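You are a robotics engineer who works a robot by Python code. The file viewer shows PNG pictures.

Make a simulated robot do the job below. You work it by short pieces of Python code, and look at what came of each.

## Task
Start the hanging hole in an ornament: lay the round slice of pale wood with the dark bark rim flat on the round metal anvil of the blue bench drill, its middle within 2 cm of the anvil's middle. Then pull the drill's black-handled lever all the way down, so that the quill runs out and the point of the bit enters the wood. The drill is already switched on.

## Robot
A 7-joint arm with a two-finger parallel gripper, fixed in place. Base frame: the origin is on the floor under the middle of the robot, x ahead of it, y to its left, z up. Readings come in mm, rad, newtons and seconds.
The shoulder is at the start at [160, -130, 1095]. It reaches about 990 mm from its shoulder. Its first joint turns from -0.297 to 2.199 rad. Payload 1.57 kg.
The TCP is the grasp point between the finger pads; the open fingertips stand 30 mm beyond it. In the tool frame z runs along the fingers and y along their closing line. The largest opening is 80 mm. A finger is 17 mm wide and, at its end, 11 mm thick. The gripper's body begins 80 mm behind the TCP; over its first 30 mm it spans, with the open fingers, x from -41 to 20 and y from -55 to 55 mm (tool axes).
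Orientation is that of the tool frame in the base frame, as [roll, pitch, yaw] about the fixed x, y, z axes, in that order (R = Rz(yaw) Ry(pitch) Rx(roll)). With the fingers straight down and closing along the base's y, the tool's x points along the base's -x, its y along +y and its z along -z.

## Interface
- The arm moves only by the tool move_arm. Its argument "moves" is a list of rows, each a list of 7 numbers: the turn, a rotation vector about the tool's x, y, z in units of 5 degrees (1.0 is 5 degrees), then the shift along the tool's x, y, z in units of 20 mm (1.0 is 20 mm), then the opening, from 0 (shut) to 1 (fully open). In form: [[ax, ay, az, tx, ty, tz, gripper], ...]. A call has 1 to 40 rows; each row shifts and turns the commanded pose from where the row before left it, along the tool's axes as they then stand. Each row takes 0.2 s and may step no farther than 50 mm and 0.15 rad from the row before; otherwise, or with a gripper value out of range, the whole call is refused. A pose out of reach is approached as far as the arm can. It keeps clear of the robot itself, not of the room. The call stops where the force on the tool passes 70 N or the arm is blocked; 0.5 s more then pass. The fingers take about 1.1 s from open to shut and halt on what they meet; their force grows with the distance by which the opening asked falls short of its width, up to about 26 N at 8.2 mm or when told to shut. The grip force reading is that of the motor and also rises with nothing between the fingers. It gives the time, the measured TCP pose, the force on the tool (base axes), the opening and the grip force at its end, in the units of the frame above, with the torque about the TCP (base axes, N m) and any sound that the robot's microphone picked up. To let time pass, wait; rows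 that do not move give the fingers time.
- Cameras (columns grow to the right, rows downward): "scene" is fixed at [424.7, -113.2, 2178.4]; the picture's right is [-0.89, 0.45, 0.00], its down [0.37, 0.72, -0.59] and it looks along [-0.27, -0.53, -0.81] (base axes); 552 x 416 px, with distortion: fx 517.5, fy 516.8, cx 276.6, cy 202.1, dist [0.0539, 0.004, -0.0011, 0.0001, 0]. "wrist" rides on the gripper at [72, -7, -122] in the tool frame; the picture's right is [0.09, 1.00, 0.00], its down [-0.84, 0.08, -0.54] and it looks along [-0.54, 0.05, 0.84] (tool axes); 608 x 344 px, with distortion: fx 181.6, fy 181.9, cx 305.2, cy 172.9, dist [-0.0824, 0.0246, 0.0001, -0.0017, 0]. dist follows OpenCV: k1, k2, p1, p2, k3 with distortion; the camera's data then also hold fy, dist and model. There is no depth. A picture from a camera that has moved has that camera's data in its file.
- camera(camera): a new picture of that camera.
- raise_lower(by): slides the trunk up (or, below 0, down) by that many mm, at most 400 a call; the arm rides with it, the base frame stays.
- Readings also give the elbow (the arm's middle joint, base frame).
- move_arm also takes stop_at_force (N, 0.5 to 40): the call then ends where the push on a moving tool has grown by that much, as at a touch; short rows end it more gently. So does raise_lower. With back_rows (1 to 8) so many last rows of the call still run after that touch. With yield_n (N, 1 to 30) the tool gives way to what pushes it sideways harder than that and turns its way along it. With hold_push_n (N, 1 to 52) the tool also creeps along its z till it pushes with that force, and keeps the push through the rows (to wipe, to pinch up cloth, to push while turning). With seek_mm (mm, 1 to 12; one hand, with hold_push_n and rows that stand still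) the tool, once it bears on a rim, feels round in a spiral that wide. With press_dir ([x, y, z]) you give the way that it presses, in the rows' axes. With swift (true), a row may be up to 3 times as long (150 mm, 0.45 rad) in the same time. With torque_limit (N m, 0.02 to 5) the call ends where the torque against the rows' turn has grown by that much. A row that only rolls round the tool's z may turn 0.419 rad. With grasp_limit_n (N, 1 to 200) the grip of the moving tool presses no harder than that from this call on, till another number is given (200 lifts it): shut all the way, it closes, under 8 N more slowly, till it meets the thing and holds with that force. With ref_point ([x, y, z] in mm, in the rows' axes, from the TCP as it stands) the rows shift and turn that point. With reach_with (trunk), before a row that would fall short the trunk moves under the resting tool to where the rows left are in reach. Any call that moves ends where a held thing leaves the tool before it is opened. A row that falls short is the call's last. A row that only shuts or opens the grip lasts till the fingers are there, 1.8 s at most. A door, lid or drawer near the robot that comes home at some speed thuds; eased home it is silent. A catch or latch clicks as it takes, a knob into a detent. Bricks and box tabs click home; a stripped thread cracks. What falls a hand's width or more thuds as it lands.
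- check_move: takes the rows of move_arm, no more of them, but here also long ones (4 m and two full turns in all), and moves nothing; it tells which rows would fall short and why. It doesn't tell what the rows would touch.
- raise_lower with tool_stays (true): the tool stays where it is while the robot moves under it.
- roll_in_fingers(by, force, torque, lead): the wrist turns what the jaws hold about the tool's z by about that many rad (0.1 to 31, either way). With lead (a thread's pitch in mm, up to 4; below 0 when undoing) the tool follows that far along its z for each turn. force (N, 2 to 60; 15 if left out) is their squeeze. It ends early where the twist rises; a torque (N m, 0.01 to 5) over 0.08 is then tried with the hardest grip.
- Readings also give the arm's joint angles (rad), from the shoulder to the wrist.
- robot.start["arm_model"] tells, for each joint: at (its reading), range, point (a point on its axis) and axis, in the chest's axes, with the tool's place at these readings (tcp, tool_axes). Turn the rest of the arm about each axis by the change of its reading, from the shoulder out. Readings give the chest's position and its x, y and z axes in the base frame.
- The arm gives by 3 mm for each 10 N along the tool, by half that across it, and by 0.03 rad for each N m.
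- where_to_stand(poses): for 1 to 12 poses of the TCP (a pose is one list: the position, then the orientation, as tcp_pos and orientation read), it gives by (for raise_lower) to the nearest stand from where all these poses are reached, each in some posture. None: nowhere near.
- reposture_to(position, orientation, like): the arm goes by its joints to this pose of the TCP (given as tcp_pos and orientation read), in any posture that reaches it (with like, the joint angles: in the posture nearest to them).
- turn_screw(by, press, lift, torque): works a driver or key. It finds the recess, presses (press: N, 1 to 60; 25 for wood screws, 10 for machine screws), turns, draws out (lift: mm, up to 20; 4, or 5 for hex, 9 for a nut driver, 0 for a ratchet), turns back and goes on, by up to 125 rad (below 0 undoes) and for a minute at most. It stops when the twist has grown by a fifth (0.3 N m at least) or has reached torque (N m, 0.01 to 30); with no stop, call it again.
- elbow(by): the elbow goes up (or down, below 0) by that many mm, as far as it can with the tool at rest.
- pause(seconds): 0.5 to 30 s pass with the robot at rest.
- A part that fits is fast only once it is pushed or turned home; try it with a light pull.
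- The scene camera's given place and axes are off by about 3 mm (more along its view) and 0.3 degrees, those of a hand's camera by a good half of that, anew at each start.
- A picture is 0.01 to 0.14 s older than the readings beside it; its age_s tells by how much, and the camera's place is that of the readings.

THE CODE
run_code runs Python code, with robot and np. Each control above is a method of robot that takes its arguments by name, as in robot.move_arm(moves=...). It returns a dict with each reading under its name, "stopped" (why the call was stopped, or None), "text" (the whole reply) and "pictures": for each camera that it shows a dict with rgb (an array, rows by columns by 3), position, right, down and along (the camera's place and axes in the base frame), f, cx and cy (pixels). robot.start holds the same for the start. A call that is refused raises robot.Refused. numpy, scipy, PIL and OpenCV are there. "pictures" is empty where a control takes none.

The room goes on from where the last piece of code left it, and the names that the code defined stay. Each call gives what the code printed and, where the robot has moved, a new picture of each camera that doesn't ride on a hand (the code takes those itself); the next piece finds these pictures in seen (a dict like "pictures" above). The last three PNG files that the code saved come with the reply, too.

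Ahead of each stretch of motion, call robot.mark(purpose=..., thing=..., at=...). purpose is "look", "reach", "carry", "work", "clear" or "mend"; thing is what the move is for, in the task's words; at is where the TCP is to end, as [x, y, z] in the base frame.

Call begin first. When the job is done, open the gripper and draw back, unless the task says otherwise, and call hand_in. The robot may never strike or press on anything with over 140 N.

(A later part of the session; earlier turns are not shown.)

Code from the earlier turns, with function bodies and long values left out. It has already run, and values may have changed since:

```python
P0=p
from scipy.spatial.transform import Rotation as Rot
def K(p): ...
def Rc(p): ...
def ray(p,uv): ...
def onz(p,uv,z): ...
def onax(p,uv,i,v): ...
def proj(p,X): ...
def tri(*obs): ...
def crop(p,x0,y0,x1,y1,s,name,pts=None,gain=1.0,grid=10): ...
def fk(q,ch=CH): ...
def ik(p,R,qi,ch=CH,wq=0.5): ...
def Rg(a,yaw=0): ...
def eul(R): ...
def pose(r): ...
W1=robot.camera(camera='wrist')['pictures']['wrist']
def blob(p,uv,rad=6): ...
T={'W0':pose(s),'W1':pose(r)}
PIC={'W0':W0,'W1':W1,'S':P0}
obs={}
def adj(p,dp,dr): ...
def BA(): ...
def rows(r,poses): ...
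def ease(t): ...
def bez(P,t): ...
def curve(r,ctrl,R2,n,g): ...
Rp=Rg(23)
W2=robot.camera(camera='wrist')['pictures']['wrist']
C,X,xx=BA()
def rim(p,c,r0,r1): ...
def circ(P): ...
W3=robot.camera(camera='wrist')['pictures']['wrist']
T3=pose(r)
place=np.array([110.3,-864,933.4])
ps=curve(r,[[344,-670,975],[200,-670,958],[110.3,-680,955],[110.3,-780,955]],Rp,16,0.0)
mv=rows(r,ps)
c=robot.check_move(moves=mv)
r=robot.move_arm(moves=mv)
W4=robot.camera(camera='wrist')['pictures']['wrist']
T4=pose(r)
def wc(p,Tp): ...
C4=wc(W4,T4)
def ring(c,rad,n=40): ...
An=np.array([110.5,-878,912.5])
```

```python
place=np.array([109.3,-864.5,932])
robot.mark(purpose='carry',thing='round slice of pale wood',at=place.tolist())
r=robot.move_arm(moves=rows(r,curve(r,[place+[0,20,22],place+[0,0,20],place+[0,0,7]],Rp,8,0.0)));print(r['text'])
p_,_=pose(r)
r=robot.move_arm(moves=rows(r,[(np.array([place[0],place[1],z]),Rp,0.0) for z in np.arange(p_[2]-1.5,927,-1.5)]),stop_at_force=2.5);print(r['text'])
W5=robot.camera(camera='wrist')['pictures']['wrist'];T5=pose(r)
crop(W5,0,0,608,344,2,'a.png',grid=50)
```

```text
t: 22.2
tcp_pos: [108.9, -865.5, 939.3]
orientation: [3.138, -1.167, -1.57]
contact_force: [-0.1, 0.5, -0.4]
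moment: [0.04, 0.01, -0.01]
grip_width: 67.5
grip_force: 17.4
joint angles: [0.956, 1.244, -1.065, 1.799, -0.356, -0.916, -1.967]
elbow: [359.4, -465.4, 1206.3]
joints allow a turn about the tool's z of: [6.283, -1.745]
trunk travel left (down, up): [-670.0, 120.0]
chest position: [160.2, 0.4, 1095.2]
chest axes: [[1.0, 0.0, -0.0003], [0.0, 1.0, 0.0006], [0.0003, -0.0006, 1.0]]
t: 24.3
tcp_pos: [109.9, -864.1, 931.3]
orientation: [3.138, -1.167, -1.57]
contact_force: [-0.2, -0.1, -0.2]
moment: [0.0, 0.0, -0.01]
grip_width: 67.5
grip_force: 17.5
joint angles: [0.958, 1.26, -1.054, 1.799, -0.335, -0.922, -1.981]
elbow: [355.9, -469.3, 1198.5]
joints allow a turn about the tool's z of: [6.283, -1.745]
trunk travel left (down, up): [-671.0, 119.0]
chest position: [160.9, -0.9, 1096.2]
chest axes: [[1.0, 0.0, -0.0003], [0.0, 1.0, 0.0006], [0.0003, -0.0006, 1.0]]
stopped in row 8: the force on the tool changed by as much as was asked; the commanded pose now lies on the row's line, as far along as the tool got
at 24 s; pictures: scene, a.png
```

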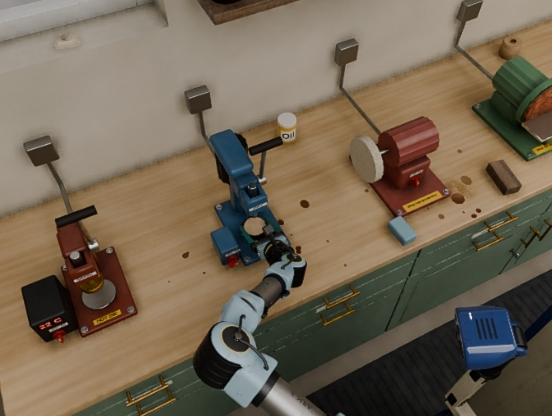

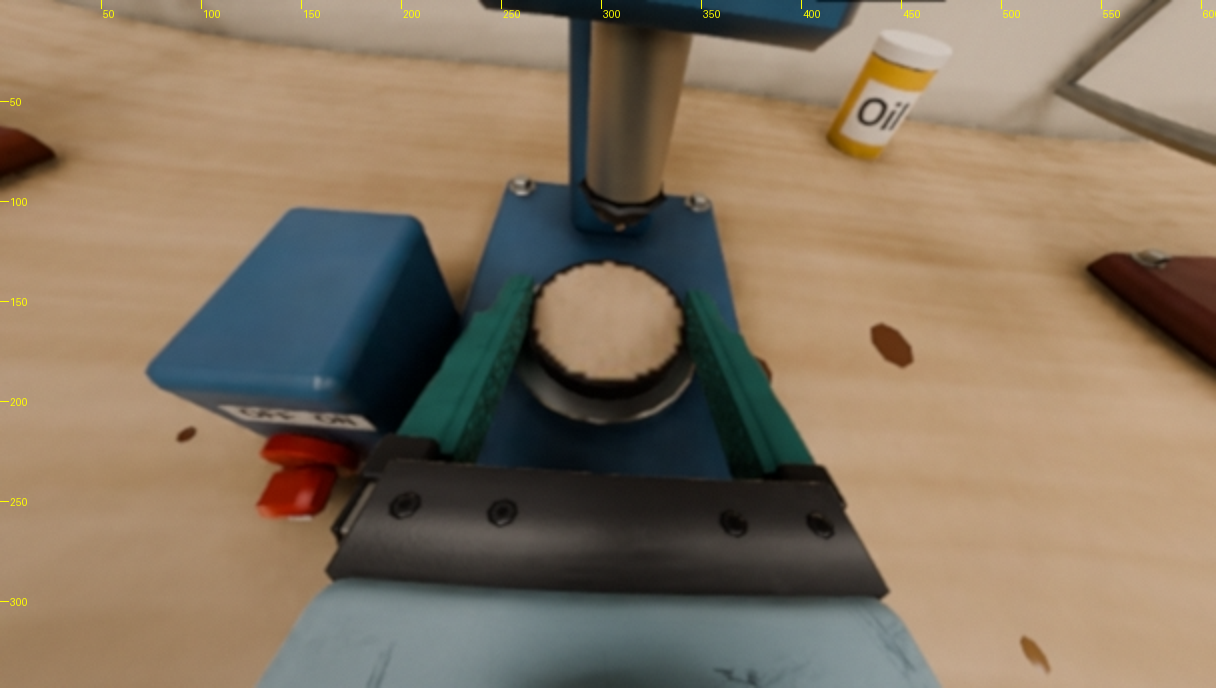

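```python
CS=C['S']
print('hub end',tri((CS,(264.5,179)),(C['W1'],(485,13))))
for x in (80,70,60,50,40,30,20):
    a=onax(CS,(260.7,180.3),0,x);b=onax(CS,(265.2,145.5),0,x);e1=onax(CS,(250,150.7),2,b[2]);e2=onax(CS,(280.5,140.2),2,b[2])
    print(x,a,b,np.linalg.norm(b-a),e1-e2,proj(C['W1'],a),proj(C['W1'],a+(b-a)*.15))
for x in (540,530,520):
    a=onax(CS,(92.5,244.5),0,x);b=onax(CS,(76,216),0,x);print('red',a,b,np.linalg.norm(b-a))
crop(W1,450,0,530,50,14,'a.png',gain=1.4)
crop(P0,40,195,130,300,9,'b.png',gain=1.4)
crop(P0,235,125,295,205,13,'c.png',gain=1.5)
```

```text
hub end (array([  63.63, -912.4 , 1081.26]), [4.3, 4.3])
80 [  80.   -891.21 1106.61] [  80.   -857.39 1275.5 ] 172.241078964957 [78.24 -2.28  0.  ] [[504.23  -6.07]] [[537.52 -41.02]]
70 [  70.   -913.79 1075.57] [  70.   -878.99 1249.35] 177.23508584274435 [80.51 -2.34  0.  ] [[479.3  18.5]] [[500.21  -4.27]]
60 [  60.   -936.37 1044.53] [  60.   -900.59 1223.21] 182.22909272053192 [82.78 -2.41  0.  ] [[462.45  35.27]] [[477.72  18.18]]
50 [  50.   -958.95 1013.49] [  50.   -922.18 1197.07] 187.22309959831952 [85.04 -2.48  0.  ] [[449.9   47.84]] [[462.07  33.92]]
40 [  40.   -981.53  982.45] [  40.   -943.78 1170.93] 192.2171064761071 [87.31 -2.54  0.  ] [[440.   57.8]] [[450.23  45.91]]
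30 [   30.   -1004.11   951.41] [  30.   -965.38 1144.78] 197.21111335389463 [89.58 -2.61  0.  ] [[431.9   65.96]] [[440.8   55.49]]
20 [   20.   -1026.69   920.37] [  20.   -986.98 1118.64] 202.205120231682 [91.85 -2.67  0.  ] [[425.11  72.8 ]] [[433.02  63.41]]
red [  540.   -1004.47   955.18] [ 540.   -992.71 1108.27] 153.5377482652273
red [ 530.   -926.97 1061.34] [ 530.   -916.24 1201.13] 140.19875405855146
red [ 520.   -849.48 1167.5 ] [ 520.   -839.77 1293.99] 126.85975985187541
at 24 s; pictures: a.png, b.png, c.png
```

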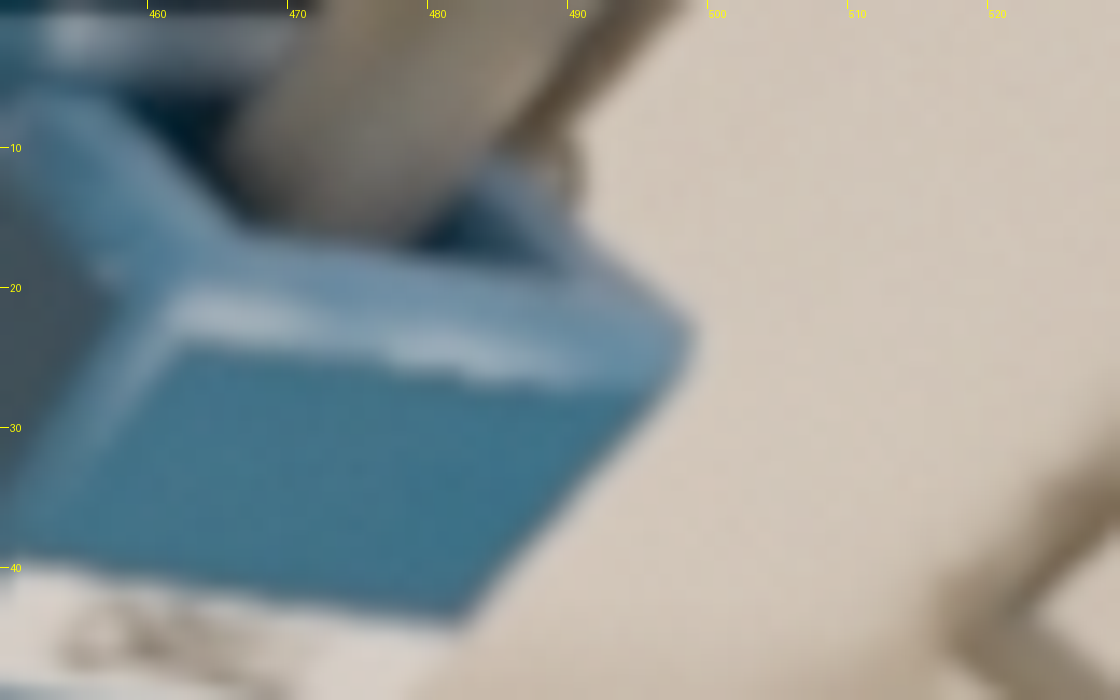

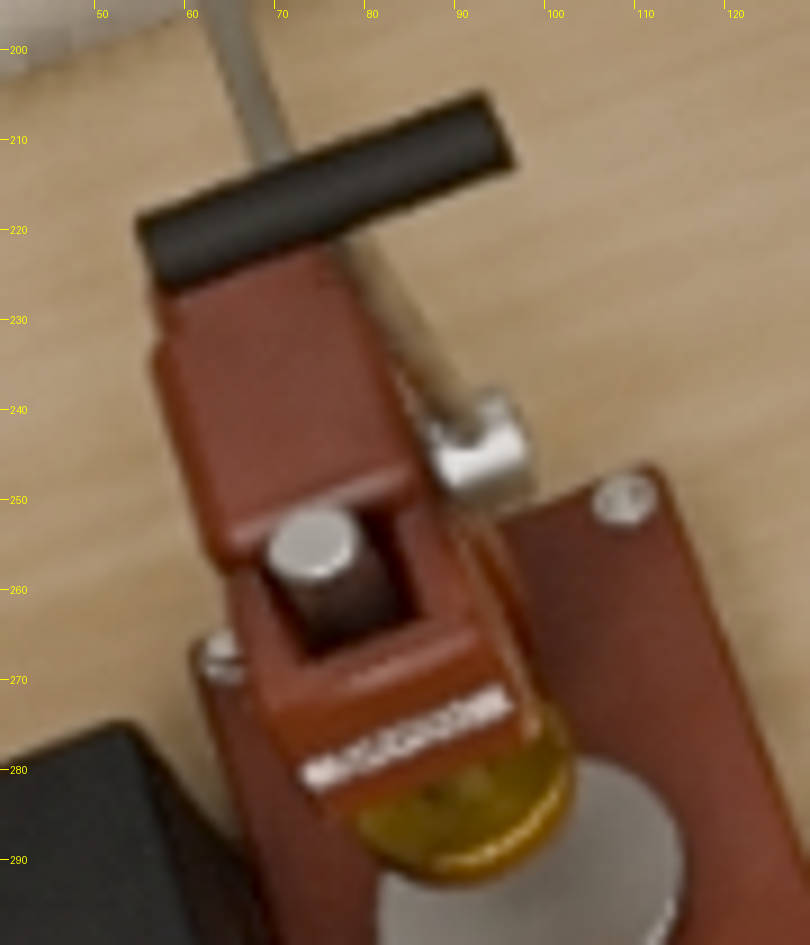

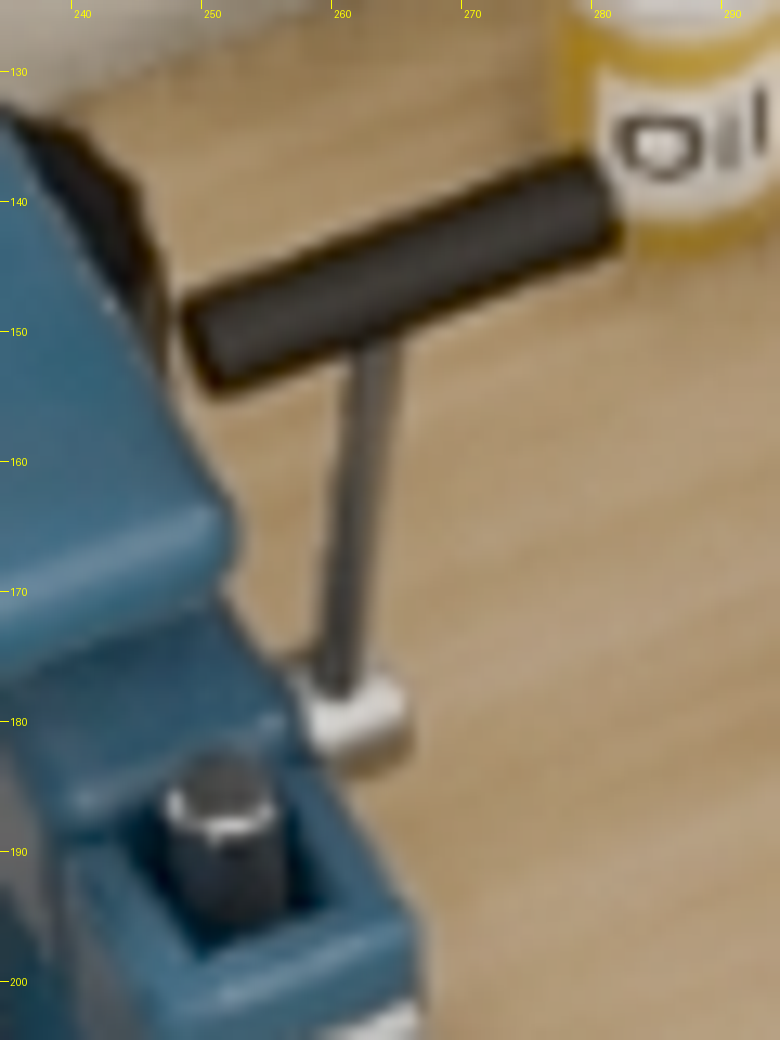

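```python
def Rl(a,roll=90): return Rg(a)@Rot.from_euler('z',roll,degrees=True).as_matrix()
print(Rl(50))
H=np.array([45,-883,1243.])
preL=H-90*Rl(50)[:,2]
p_,_=pose(r)
out=np.array([109,-785,955.])
psA=[(bez([p_,p_+[0,25,12],out],t),Rp,1.0) for t in (0.08,0.25,0.5,0.75,1.0)]
psB=[]
for t in np.linspace(0,1,21)[1:]:
    u=0.35*t+0.65*ease(t)
    psB.append((bez([out,[107,-715,978],[45,-725,1290],preL],u),Rl(23+27*u,90*u),1-0.3*u))
mv=rows(r,psA+psB);print(max(np.linalg.norm(m[3:6])*20 for m in mv),max(np.radians(np.linalg.norm(m[:3])*5) for m in mv))
q=np.array(r['joint angles'])
for i,(a,b,g) in enumerate(psA+psB):
    q,e=ik(a,b,q)
    if i%2==0: print(a,q,round(e,2))
hub=np.array([45,-914,1076.])
for t in np.linspace(0,1,8):
    th=np.radians(10+105*t);a=hub+170*np.array([0,np.sin(th),np.cos(th)]);q,e=ik(a,Rl(50-50*t),q);print('arc',a,q,round(e,2),fk(q)[2][3])
print(robot.check_move(moves=mv)['text'])
```

```text
[[-1.   -0.    0.  ]
 [-0.    0.77 -0.64]
 [ 0.   -0.64 -0.77]]
33.752569466825996 0.10837680511599605
[ 109.89 -859.91  933.22] [ 0.95  1.25 -1.06  1.82 -0.34 -0.93 -1.98] 0.0
[ 109.68 -831.83  943.22] [ 0.91  1.22 -1.07  1.92 -0.34 -0.99 -2.  ] 0.0
[ 109. -785.  955.] [ 0.86  1.17 -1.1   2.08 -0.34 -1.08 -2.04] 0.0
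[ 108.19 -774.51  961.04] [ 0.86  1.12 -1.09  2.11 -0.38 -1.06 -1.99] 0.0
[ 105.08 -760.67  979.4 ] [ 0.87  1.01 -1.08  2.15 -0.48 -1.01 -1.89] 0.0
[  98.49 -748.07 1015.59] [ 0.88  0.85 -1.09  2.16 -0.63 -0.9  -1.73] 0.0
[  88.42 -740.7  1069.32] [ 0.89  0.63 -1.08  2.13 -0.88 -0.71 -1.47] 0.0
[  76.25 -741.27 1133.87] [ 0.92  0.45 -1.05  2.02 -1.3  -0.52 -0.97] 0.0
[  64.18 -750.62 1198.36] [ 0.84  0.45 -1.22  1.85 -1.75 -0.62 -0.28] 0.0
[  54.4  -767.56 1251.94] [ 0.86  0.53 -1.33  1.64 -1.93 -0.83  0.17] 0.0
[  48.2  -788.9  1287.92] [ 0.96  0.61 -1.36  1.43 -1.99 -1.01  0.48] 0.0
[  45.51 -809.93 1306.07] [ 1.07  0.67 -1.34  1.25 -2.   -1.13  0.71] 0.0
[  45.   -825.15 1311.94] [ 1.13  0.72 -1.33  1.13 -1.99 -1.2   0.86] 0.0
arc [  45.   -884.48 1243.42] [ 1.23  0.86 -1.24  1.05 -1.9  -1.13  0.87] 0.0 [ 229.18 -438.81 1347.89]
arc [  45.   -842.15 1230.07] [ 1.06  0.74 -1.26  1.42 -1.79 -0.92  0.59] 0.0 [ 263.97 -392.26 1385.59]
arc [  45.   -804.73 1206.23] [ 0.95  0.65 -1.27  1.71 -1.53 -0.77  0.24] 0.0 [ 276.35 -356.67 1409.74]
arc [  45.   -774.74 1173.51] [ 0.87  0.67 -1.32  1.93 -1.14 -0.82 -0.15] 0.0 [ 296.43 -352.15 1404.83]
arc [  45.   -754.25 1134.14] [ 0.87  0.77 -1.33  2.1  -0.79 -0.99 -0.41] 0.0 [ 317.15 -374.05 1377.35]
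arc [  45.   -744.65 1090.82] [ 0.92  0.9  -1.25  2.2  -0.5  -1.2  -0.56] 0.0 [ 327.13 -409.57 1335.66]
arc [  45.   -746.58 1046.48] [ 0.99  1.04 -1.12  2.22 -0.24 -1.39 -0.64] 0.0 [ 327.03 -447.09 1283.71]
arc [  45.   -759.93 1004.15] [ 1.05  1.18 -0.99  2.16 -0.01 -1.52 -0.69] 0.0 [ 319.18 -477.47 1229.23]
every row is in reach
at 26 s; pictures: scene
```

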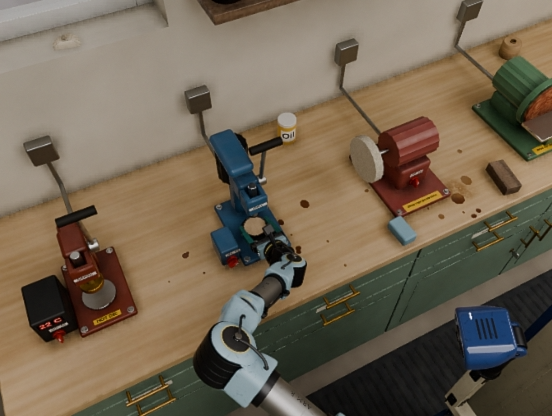

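```python
robot.mark(purpose='clear',thing='round slice of pale wood',at=out.tolist())
r=robot.move_arm(moves=[[0,0,0,0,0,0,1.0]]+rows(r,psA));print(r['text'])
W6=robot.camera(camera='wrist')['pictures']['wrist'];T6=pose(r);C6=wc(W6,T6)
crop(W6,240,50,370,170,8,'a.png',pts=np.r_[proj(C6,ring([109.5,-879.5,909],43.5)),proj(C6,ring([109.5,-879.5,920.5],34.5))])
```

```text
t: 28.4
tcp_pos: [110.0, -784.2, 954.6]
orientation: [-3.138, -1.178, -1.577]
contact_force: [-0.1, 0.1, -0.3]
moment: [0.0, -0.01, -0.01]
grip_width: 80.1
grip_force: 0.0
joint angles: [0.859, 1.185, -1.107, 2.082, -0.321, -1.087, -2.035]
elbow: [380.1, -440.1, 1232.8]
joints allow a turn about the tool's z of: [6.283, -1.745]
trunk travel left (down, up): [-671.0, 119.0]
chest position: [160.8, -0.8, 1096.2]
chest axes: [[1.0, -0.0001, -0.0003], [0.0001, 1.0, 0.0005], [0.0003, -0.0005, 1.0]]
at 29 s; pictures: scene, a.png
```

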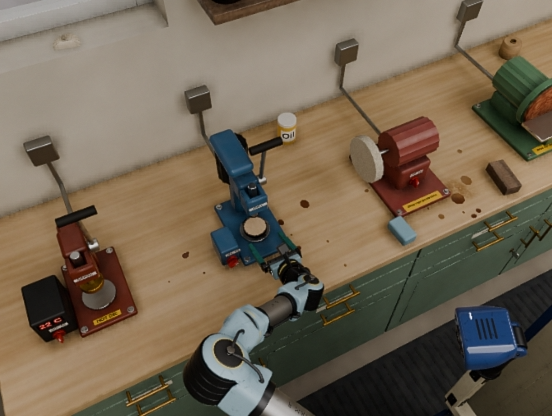

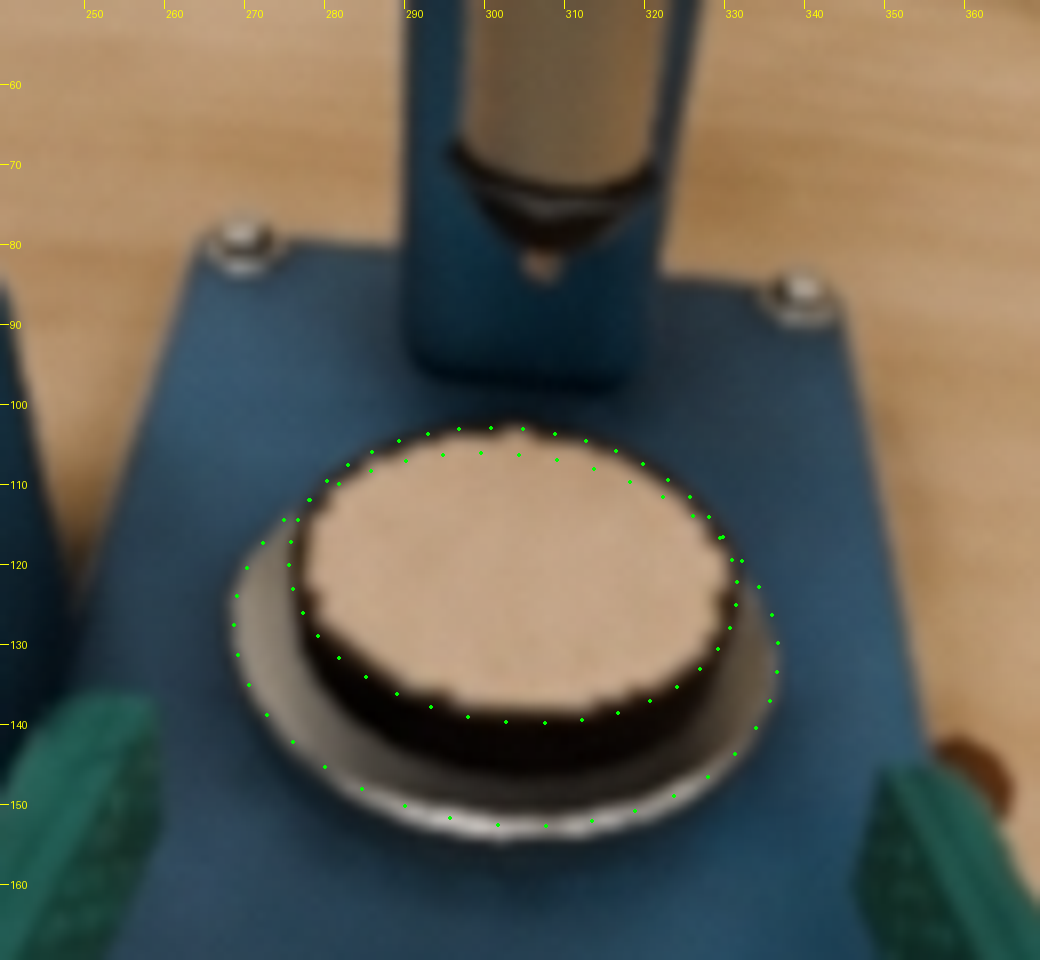

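```python
robot.mark(purpose='reach',thing="drill's black-handled lever",at=H.tolist())
r=robot.move_arm(moves=rows(r,psB));print(preL,r['text'])
W7=robot.camera(camera='wrist')['pictures']['wrist'];T7=pose(r);C7=wc(W7,T7)
crop(W7,0,0,608,344,2,'a.png',grid=50,pts=proj(C7,[[70,-914,1076],[68,-883,1243],[28,-883,1243],[108,-883,1243]]))
```

```text
[  45.   -825.15 1311.94] t: 33.1
tcp_pos: [43.5, -826.8, 1310.8]
orientation: [-2.451, -0.003, -3.141]
contact_force: [-0.5, 0.4, 0.4]
moment: [0.0, -0.01, 0.01]
grip_width: 56.0
grip_force: 0.2
joint angles: [1.164, 0.689, -1.246, 1.119, -2.063, -1.171, 0.88]
elbow: [233.1, -390.4, 1399.0]
joints allow a turn about the tool's z of: [2.094, -4.189]
trunk travel left (down, up): [-671.0, 119.0]
chest position: [160.7, -0.8, 1096.6]
chest axes: [[1.0, 0.0, -0.0002], [0.0, 1.0, 0.0006], [0.0002, -0.0006, 1.0]]
at 33 s; pictures: scene, a.png
```

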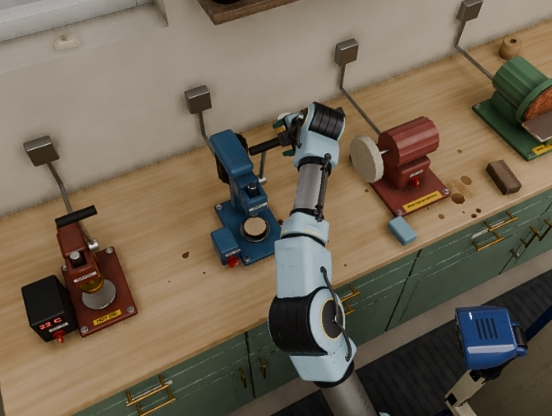

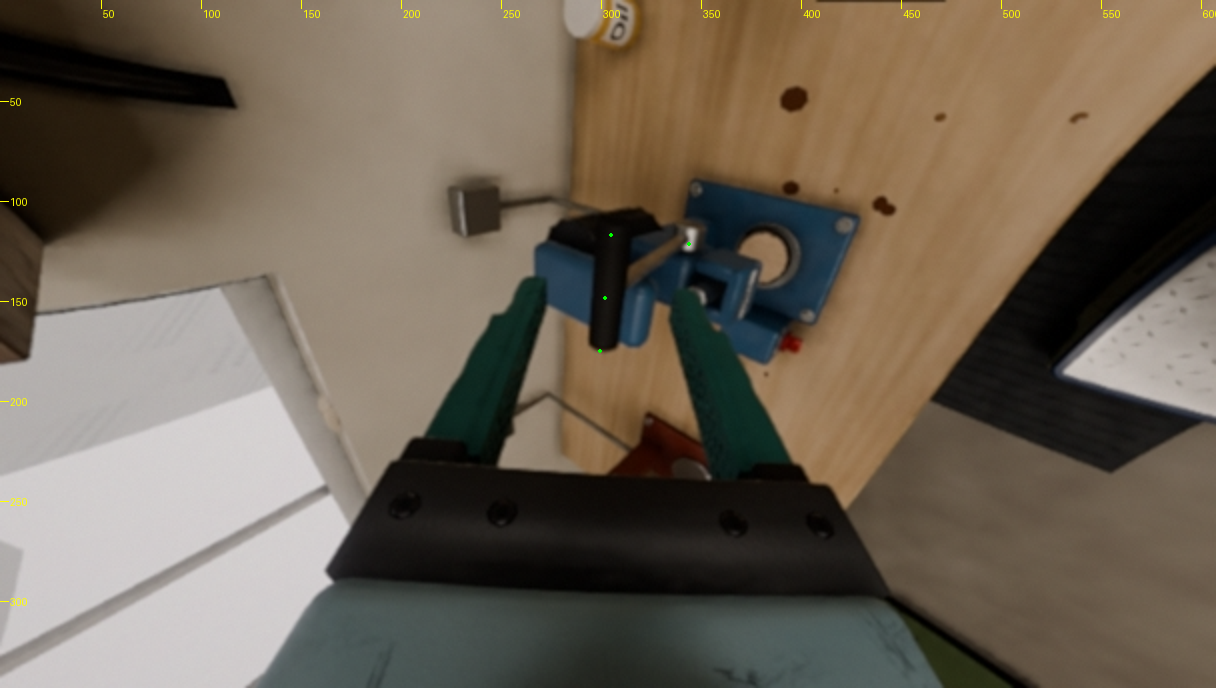

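```python
crop(W7,270,90,400,190,9,'a.png',gain=2.0)
for n,uv,rad in [('st0',(396,49),10),('st1',(442,103),9),('st5',(470,58),5),('st6',(539,58),7)]:
    print(proj(C7,X[n]),blob(W7,uv,rad))
```

```text
[[395.12  50.15]] (np.float64(396.57783734217395), np.float64(49.148209541275776))
[[440.24 103.64]] (np.float64(441.2792644885897), np.float64(102.72254145460515))
[[468.15  59.03]] (np.float64(469.57385354299623), np.float64(58.25231923152839))
[[536.77  59.65]] (np.float64(538.5509451721704), np.float64(58.13954035610636))
at 33 s; pictures: a.png
```

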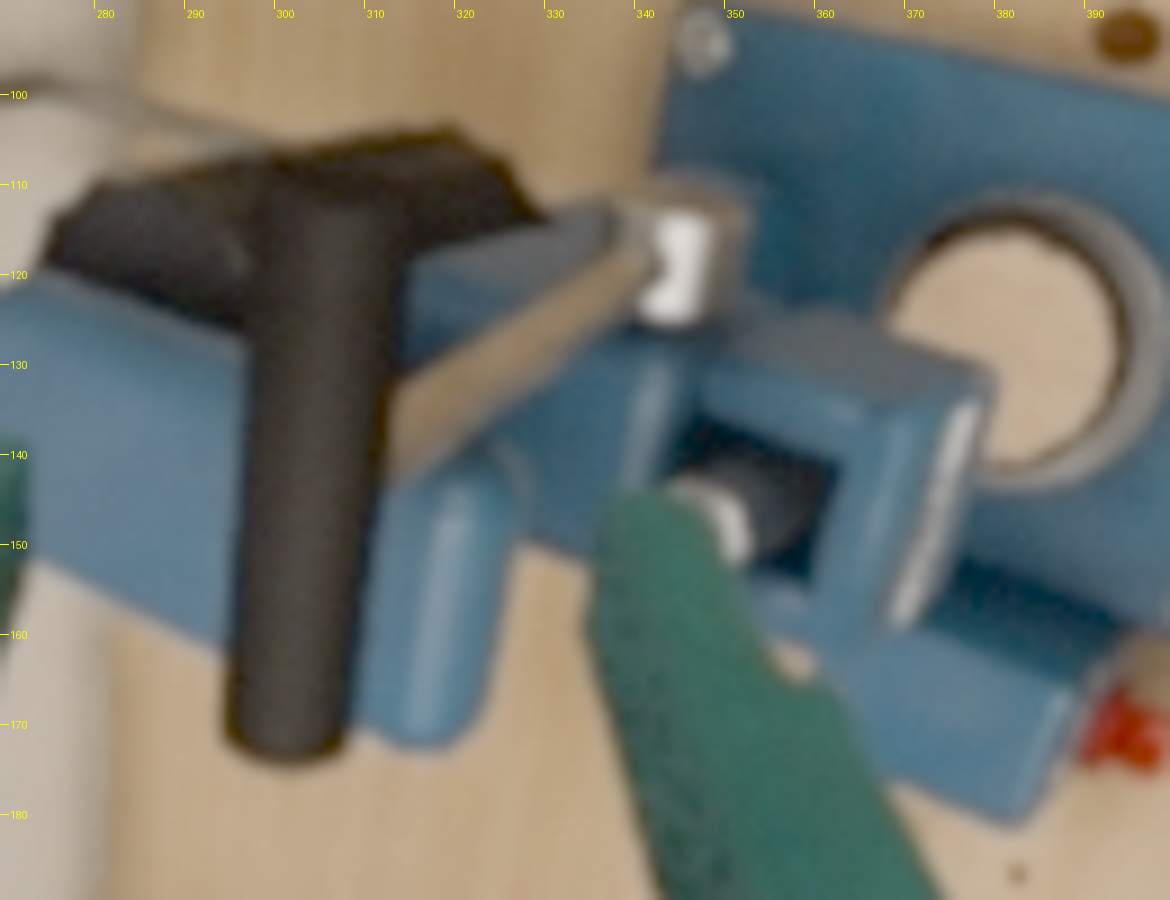

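```python
T['W7']=T7;PIC['W7']=W7
for n,uv,rad in [('st0',(396,49),10),('st1',(442,103),9),('st5',(470,58),5),('st6',(539,58),7)]: obs[n].append(('W7',blob(W7,uv,rad)))
obs['sc1'].append(('W7',(403.5,157.5)));obs['sc2'].append(('W7',(422.3,112.3)));obs['label'].append(('W7',(373.3,146.8)))
obs['hub']=[('S',(261,180)),('W7',(344.8,118))]
obs['hin']=[('S',(250,150.8)),('W7',(301.5,171))]
obs['hout']=[('S',(280.7,140)),('W7',(306.7,110.3))]
obs['stem']=[('S',(260.4,177.3)),('W7',(340.5,119.5))]
C,X,xx=BA();CS=C['S']
for n in ('hub','hin','hout','stem','label','anvil'): print(n,X[n],[np.round(proj(C[c],X[n])[0]-uv,1) for c,uv in obs[n]])
Hm=(X['hin']+X['hout'])/2;d=Hm-X['hub'];print(Hm,np.hypot(d[1],d[2]),np.degrees(np.arctan2(d[1],d[2])))
```

```text
cost 105.38090746059171 par [-0.61 -0.08 -1.91  1.8  -1.31  2.87 -0.71 -0.02  1.62 -2.7  -2.94 -0.2
  0.1  -0.    0.02 -0.02 -0.26  0.4  -0.67 -0.98  0.17 -0.2   0.32 -0.57
  0.17  0.2  -0.1   0.12 -0.02 -0.01  0.15 -0.15  0.22 -0.28 -0.34 -0.19] table [878.19 898.89] [1.4  1.41] known [ 0.36 -0.07 -0.1  -0.    0.71 -1.43 -0.59 -1.76]
hub [  67.26 -917.6  1069.5 ] [array([-0.2, -0.2]), array([ 0.2, -0. ])]
hin [ 106.56 -885.49 1238.08] [array([0.2, 0.6]), array([-0.3, -0. ])]
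hout [  23.61 -886.58 1237.5 ] [array([-0.1, -0.2]), array([0.1, 0. ])]
stem [   13.26 -1049.74   878.22] [array([-0.8,  4.9]), array([ -0.1, -40.7])]
label [ 109.46 -849.12 1057.87] [array([ 0.3, -0.1]), array([-0. ,  0.1]), array([-0.2,  0.2])]
anvil [ 110.87 -881.57  906.93] [array([-0.2, -0.1]), array([0.1, 0.1])]
[  65.08 -886.03 1237.79] 171.2186741481443 10.623886573408392
at 33 s; pictures: none, as the robot has not moved
```

```python
obs['rod']=obs.pop('stem')
C,X,xx=BA();CS=C['S']
for n in ('hub','hin','hout','rod','label','anvil'): print(n,X[n],[np.round(proj(C[c],X[n])[0]-uv,1) for c,uv in obs[n]])
Hm=(X['hin']+X['hout'])/2;d=Hm-X['hub'];print(Hm,np.hypot(d[1],d[2]),np.degrees(np.arctan2(d[1],d[2])))
```

```text
cost 16.44922894928581 par [ 0.03  0.47 -1.59  1.44 -1.    2.47 -0.53  0.1   1.68 -2.7  -3.38 -0.09
  0.09 -0.02  0.03 -0.11 -0.24  0.36 -0.62 -1.    0.18 -0.28  0.27 -0.65
  0.18  0.2  -0.11  0.1  -0.07 -0.03  0.15 -0.13  0.17 -0.21 -0.35 -0.01] table [878.15 898.87] [1.41 1.43] known [ 0.4  -0.04 -0.09  0.02  0.63 -1.26 -0.68 -1.61]
hub [  67.13 -917.25 1070.02] [array([-0.1, -0.1]), array([ 0.1, -0. ])]
hin [ 106.49 -885.37 1237.99] [array([0.2, 0.7]), array([-0.3, -0. ])]
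hout [  23.47 -886.3  1237.65] [array([-0. , -0.1]), array([0., 0.])]
rod [  68.59 -918.97 1082.58] [array([-0.4, -0.6]), array([ 0.5, -0. ])]
label [ 109.42 -849.07 1057.9 ] [array([ 0.3, -0.1]), array([0. , 0.1]), array([-0.3,  0.2])]
anvil [ 110.56 -881.94  906.65] [array([-0.2, -0.1]), array([0.1, 0.1])]
[  64.98 -885.84 1237.82] 170.71878677018137 10.602050793005974
at 33 s; pictures: none, as the robot has not moved
```

```python
H=np.array([43,-885.5,1238.5]);hub=np.array([43,-917,1071.])
robot.mark(purpose='reach',thing="drill's black-handled lever",at=H.tolist())
ps=curve(r,[H],Rl(50),6,0.7);ps=[(a,b,g) for (a,b,_),g in zip(ps,[.7,.7,.65,.6,.55,.5])]
r=robot.move_arm(moves=rows(r,ps));print(r['text'])
if not r['stopped'] and np.linalg.norm(r['contact_force'])<4:
    r=robot.move_arm(moves=[[0,0,0,0,0,0,0]],grasp_limit_n=200);print(r['text'])
W8=robot.camera(camera='wrist')['pictures']['wrist'];T8=pose(r);C8=wc(W8,T8)
crop(W8,0,0,608,344,2,'a.png',grid=50,gain=1.5,pts=proj(C8,[X['hub'],X['hin'],X['hout']]))
```

```text
t: 34.9
tcp_pos: [42.5, -887.6, 1240.6]
orientation: [-2.442, 0.007, -3.138]
contact_force: [0.5, 0.1, 0.1]
moment: [0.02, 0.0, -0.01]
grip_width: 39.7
grip_force: 0.0
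joint angles: [1.258, 0.836, -1.159, 1.04, -1.958, -1.091, 0.876]
elbow: [220.9, -433.9, 1354.9]
joints allow a turn about the tool's z of: [2.094, -4.189]
trunk travel left (down, up): [-671.0, 119.0]
chest position: [160.7, -0.9, 1096.7]
chest axes: [[1.0, 0.0, -0.0002], [0.0, 1.0, 0.0006], [0.0002, -0.0006, 1.0]]
t: 35.7
tcp_pos: [43.1, -884.8, 1239.4]
orientation: [-2.444, 0.005, -3.138]
contact_force: [0.5, 7.2, -0.1]
mean force: [0.81, 2.86, -0.32]
moment: [0.01, -0.07, 0.02]
grip_width: 19.5
grip_force: 25.9
joint angles: [1.255, 0.834, -1.159, 1.051, -1.96, -1.091, 0.869]
elbow: [220.7, -434.9, 1352.6]
joints allow a turn about the tool's z of: [2.094, -4.189]
trunk travel left (down, up): [-671.0, 119.0]
chest position: [160.8, -0.6, 1096.6]
chest axes: [[1.0, 0.0, -0.0002], [0.0, 1.0, 0.0004], [0.0002, -0.0004, 1.0]]
at 36 s; pictures: scene, a.png
```

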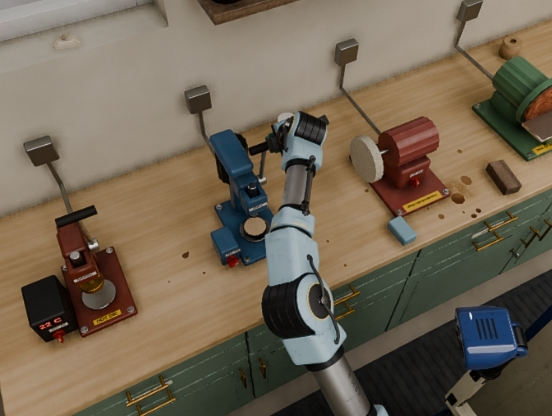

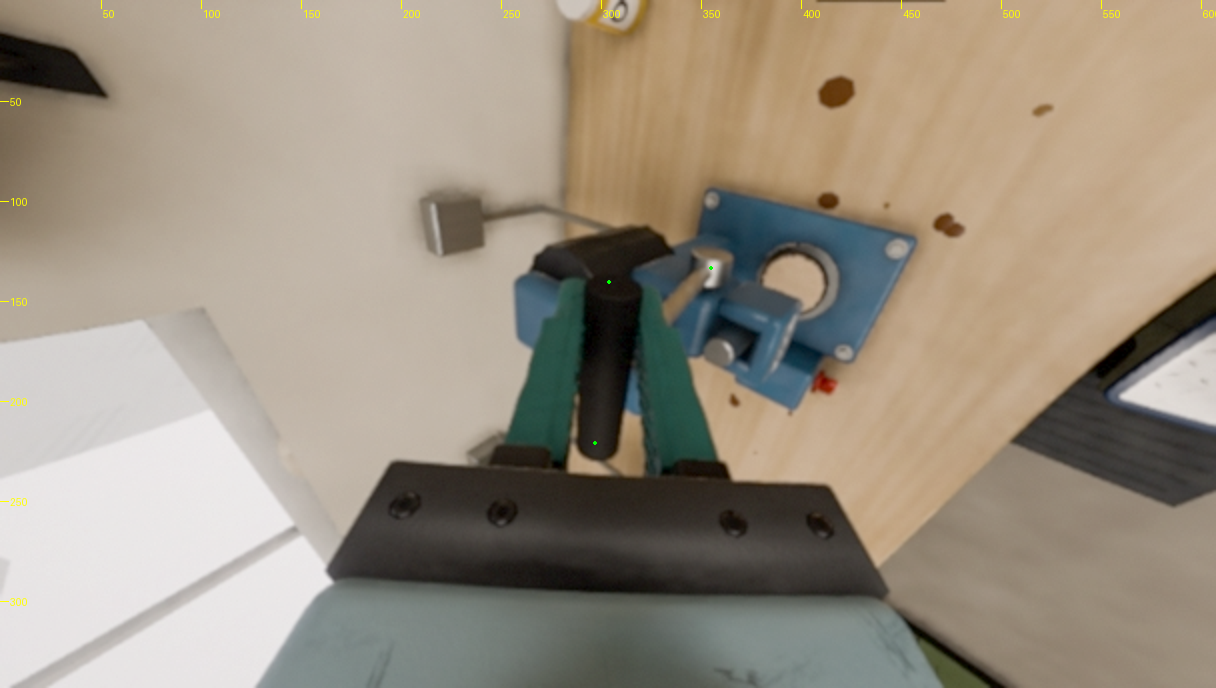

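```python
p_,_=pose(r);d=p_-hub;L=np.hypot(d[1],d[2]);th0=np.degrees(np.arctan2(d[1],d[2]));print(L,th0)
def arc(th,g=0.0,dL=0):
    a=np.radians(th);return (hub+(L+dL)*np.array([0,np.sin(a),np.cos(a)]),Rl(50-0.5*(th-th0)),g)
def rep(r):
    p,_=pose(r);d=p-hub;a=np.arctan2(d[1],d[2]);F=np.array(r['contact_force'])
    print('theta %.1f L %.1f Frad %.1f Fresist %.1f'%(np.degrees(a),np.hypot(d[1],d[2]),F@[0,np.sin(a),np.cos(a)],-F@[0,np.cos(a),-np.sin(a)]));return np.degrees(a)
robot.mark(purpose='work',thing="drill's black-handled lever",at=arc(95)[0].tolist())
r=robot.move_arm(moves=rows(r,[arc(t) for t in [12.5,15.5,19.5,24,28.5,33,37.5,42,46,49]]));print(r['text']);th=rep(r)
W9=robot.camera(camera='wrist')['pictures']['wrist'];T9=pose(r);C9=wc(W9,T9)
crop(W9,0,0,608,344,2,'a.png',grid=50,gain=1.5,pts=proj(C9,[X['hub']]))
S9=robot.camera(camera='scene')['pictures']['scene']
crop(S9,205,125,325,275,7,'b.png',gain=1.5)
```

```text
171.45086759768827 10.824942034796686
t: 38.4
tcp_pos: [44.4, -788.8, 1183.6]
orientation: [-2.097, -0.003, 3.139]
contact_force: [-0.6, 0.4, 3.5]
moment: [-0.16, -0.02, -0.02]
grip_width: 20.4
grip_force: 26.0
joint angles: [1.033, 0.499, -1.035, 1.857, -1.292, -0.595, -0.141]
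elbow: [239.8, -328.4, 1439.4]
joints allow a turn about the tool's z of: [3.142, -3.84]
trunk travel left (down, up): [-671.0, 119.0]
chest position: [160.7, -0.4, 1096.1]
chest axes: [[1.0, 0.0, -0.0002], [0.0, 1.0, 0.0002], [0.0002, -0.0002, 1.0]]
theta 48.7 L 170.6 Frad 2.6 Fresist 2.4
at 39 s; pictures: scene, a.png, b.png
```

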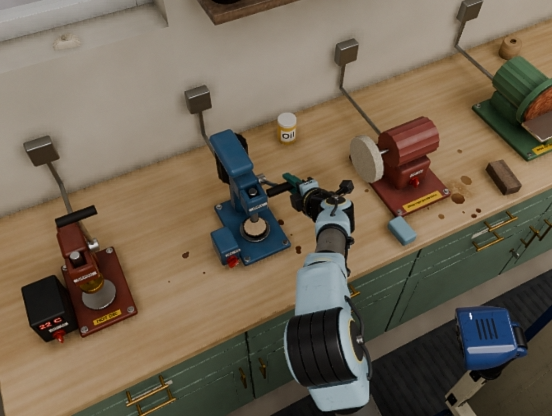

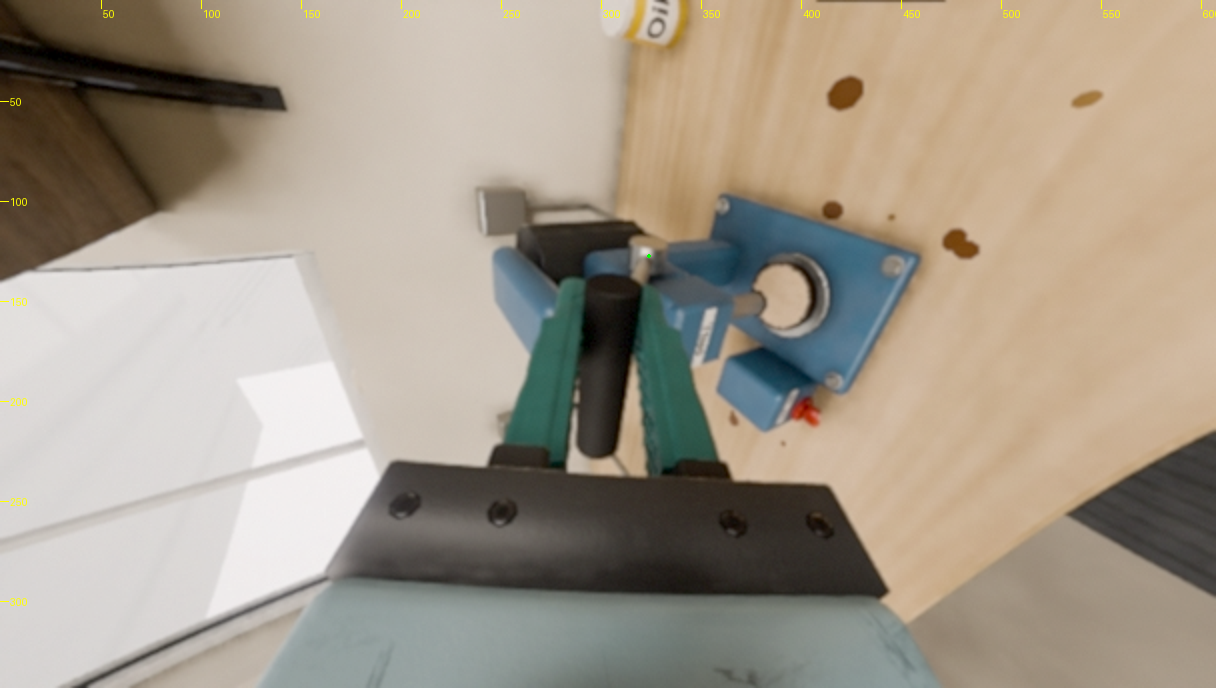

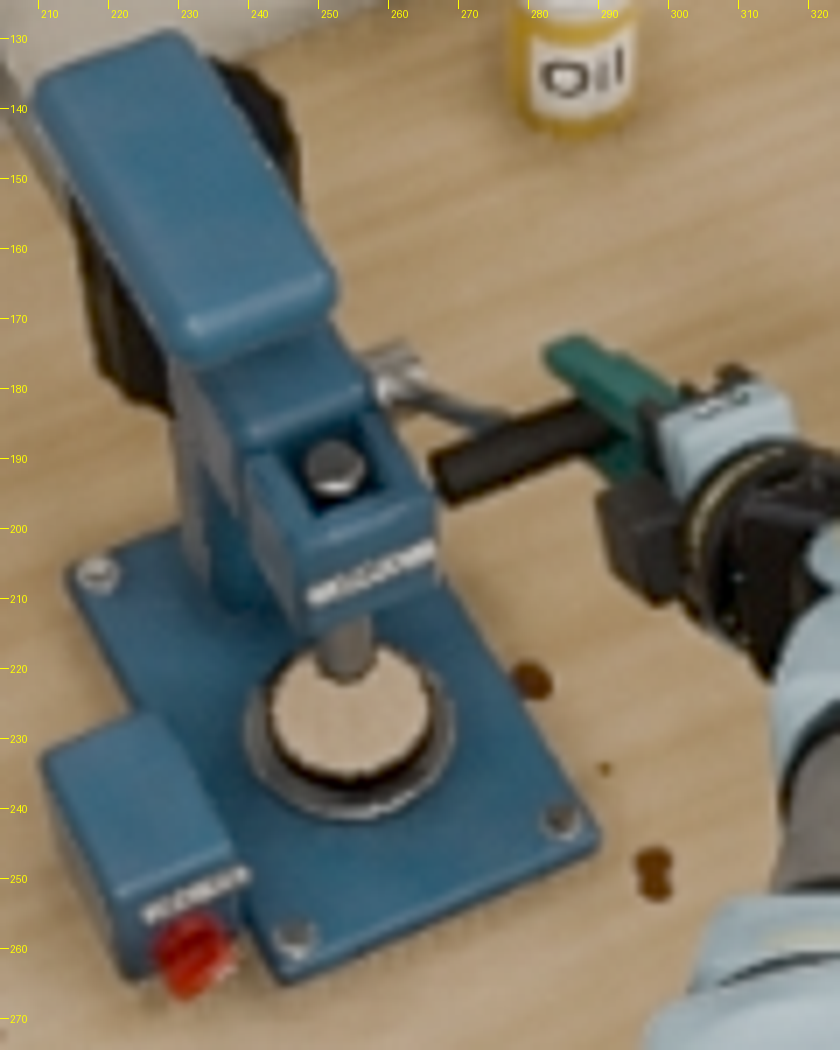

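```python
print(onax(CS,(251.5,185.5),1,-880),onax(CS,(252.2,191.2),1,-880))
r=robot.move_arm(moves=rows(r,[arc(t,dL=-0.5) for t in [51.5,55.5,60,64.5,69,73,76.5,79]]));print(r['text']);th=rep(r)
if not r['stopped'] and np.linalg.norm(r['contact_force'])<20:
    r=robot.move_arm(moves=rows(r,[arc(t,dL=-0.5) for t in np.arange(th+1.3,115,1.3)]),stop_at_force=15);print(r['text']);th=rep(r)
WA=robot.camera(camera='wrist')['pictures']['wrist'];TA=pose(r);CA=wc(WA,TA)
crop(WA,0,0,608,344,2,'a.png',grid=50,gain=1.3,pts=proj(CA,[X['hub']]))
SA=robot.camera(camera='scene')['pictures']['scene']
crop(SA,205,125,325,275,7,'b.png',gain=1.5)
u,v=proj(CA,[109.5,-880,925])[0].astype(int)
crop(WA,u-45,v-40,u+45,v+40,12,'c.png',pts=proj(CA,[[109.5,-880,z] for z in (920,930,940)]))
```

```text
[ 111.04 -880.   1113.07] [ 110.1  -880.   1087.97]
t: 42.8
tcp_pos: [43.3, -747.6, 1105.6]
orientation: [-1.85, 0.003, -3.138]
contact_force: [3.2, 2.2, 4.7]
moment: [-0.34, 0.02, 0.01]
grip_width: 20.1
grip_force: 25.7
joint angles: [1.03, 0.672, -1.049, 2.173, -0.574, -1.026, -0.74]
elbow: [269.8, -375.7, 1399.6]
joints allow a turn about the tool's z of: [4.538, -3.491]
trunk travel left (down, up): [-671.0, 119.0]
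chest position: [160.3, -0.3, 1094.8]
chest axes: [[1.0, 0.0, -0.0003], [0.0, 1.0, 0.0001], [0.0003, -0.0001, 1.0]]
theta 78.5 L 172.9 Frad 3.1 Fresist 4.2
t: 44.7
tcp_pos: [42.8, -746.0, 1092.5]
orientation: [-1.793, -0.006, 3.139]
contact_force: [1.5, 0.9, 6.1]
moment: [-0.09, -0.01, 0.02]
grip_width: 20.1
grip_force: 25.8
joint angles: [1.045, 0.728, -1.025, 2.201, -0.469, -1.126, -0.792]
elbow: [272.4, -394.0, 1382.2]
joints allow a turn about the tool's z of: [4.538, -3.491]
trunk travel left (down, up): [-671.0, 119.0]
chest position: [160.3, -0.4, 1094.7]
chest axes: [[1.0, 0.0, -0.0003], [0.0, 1.0, 0.0002], [0.0003, -0.0002, 1.0]]
heard: thud
stopped in row 7: the force on the tool changed by as much as was asked; the commanded pose now lies on the row's line, as far along as the tool got
theta 82.8 L 172.3 Frad 1.7 Fresist 5.9
at 45 s; pictures: scene, a.png, b.png, c.png
```

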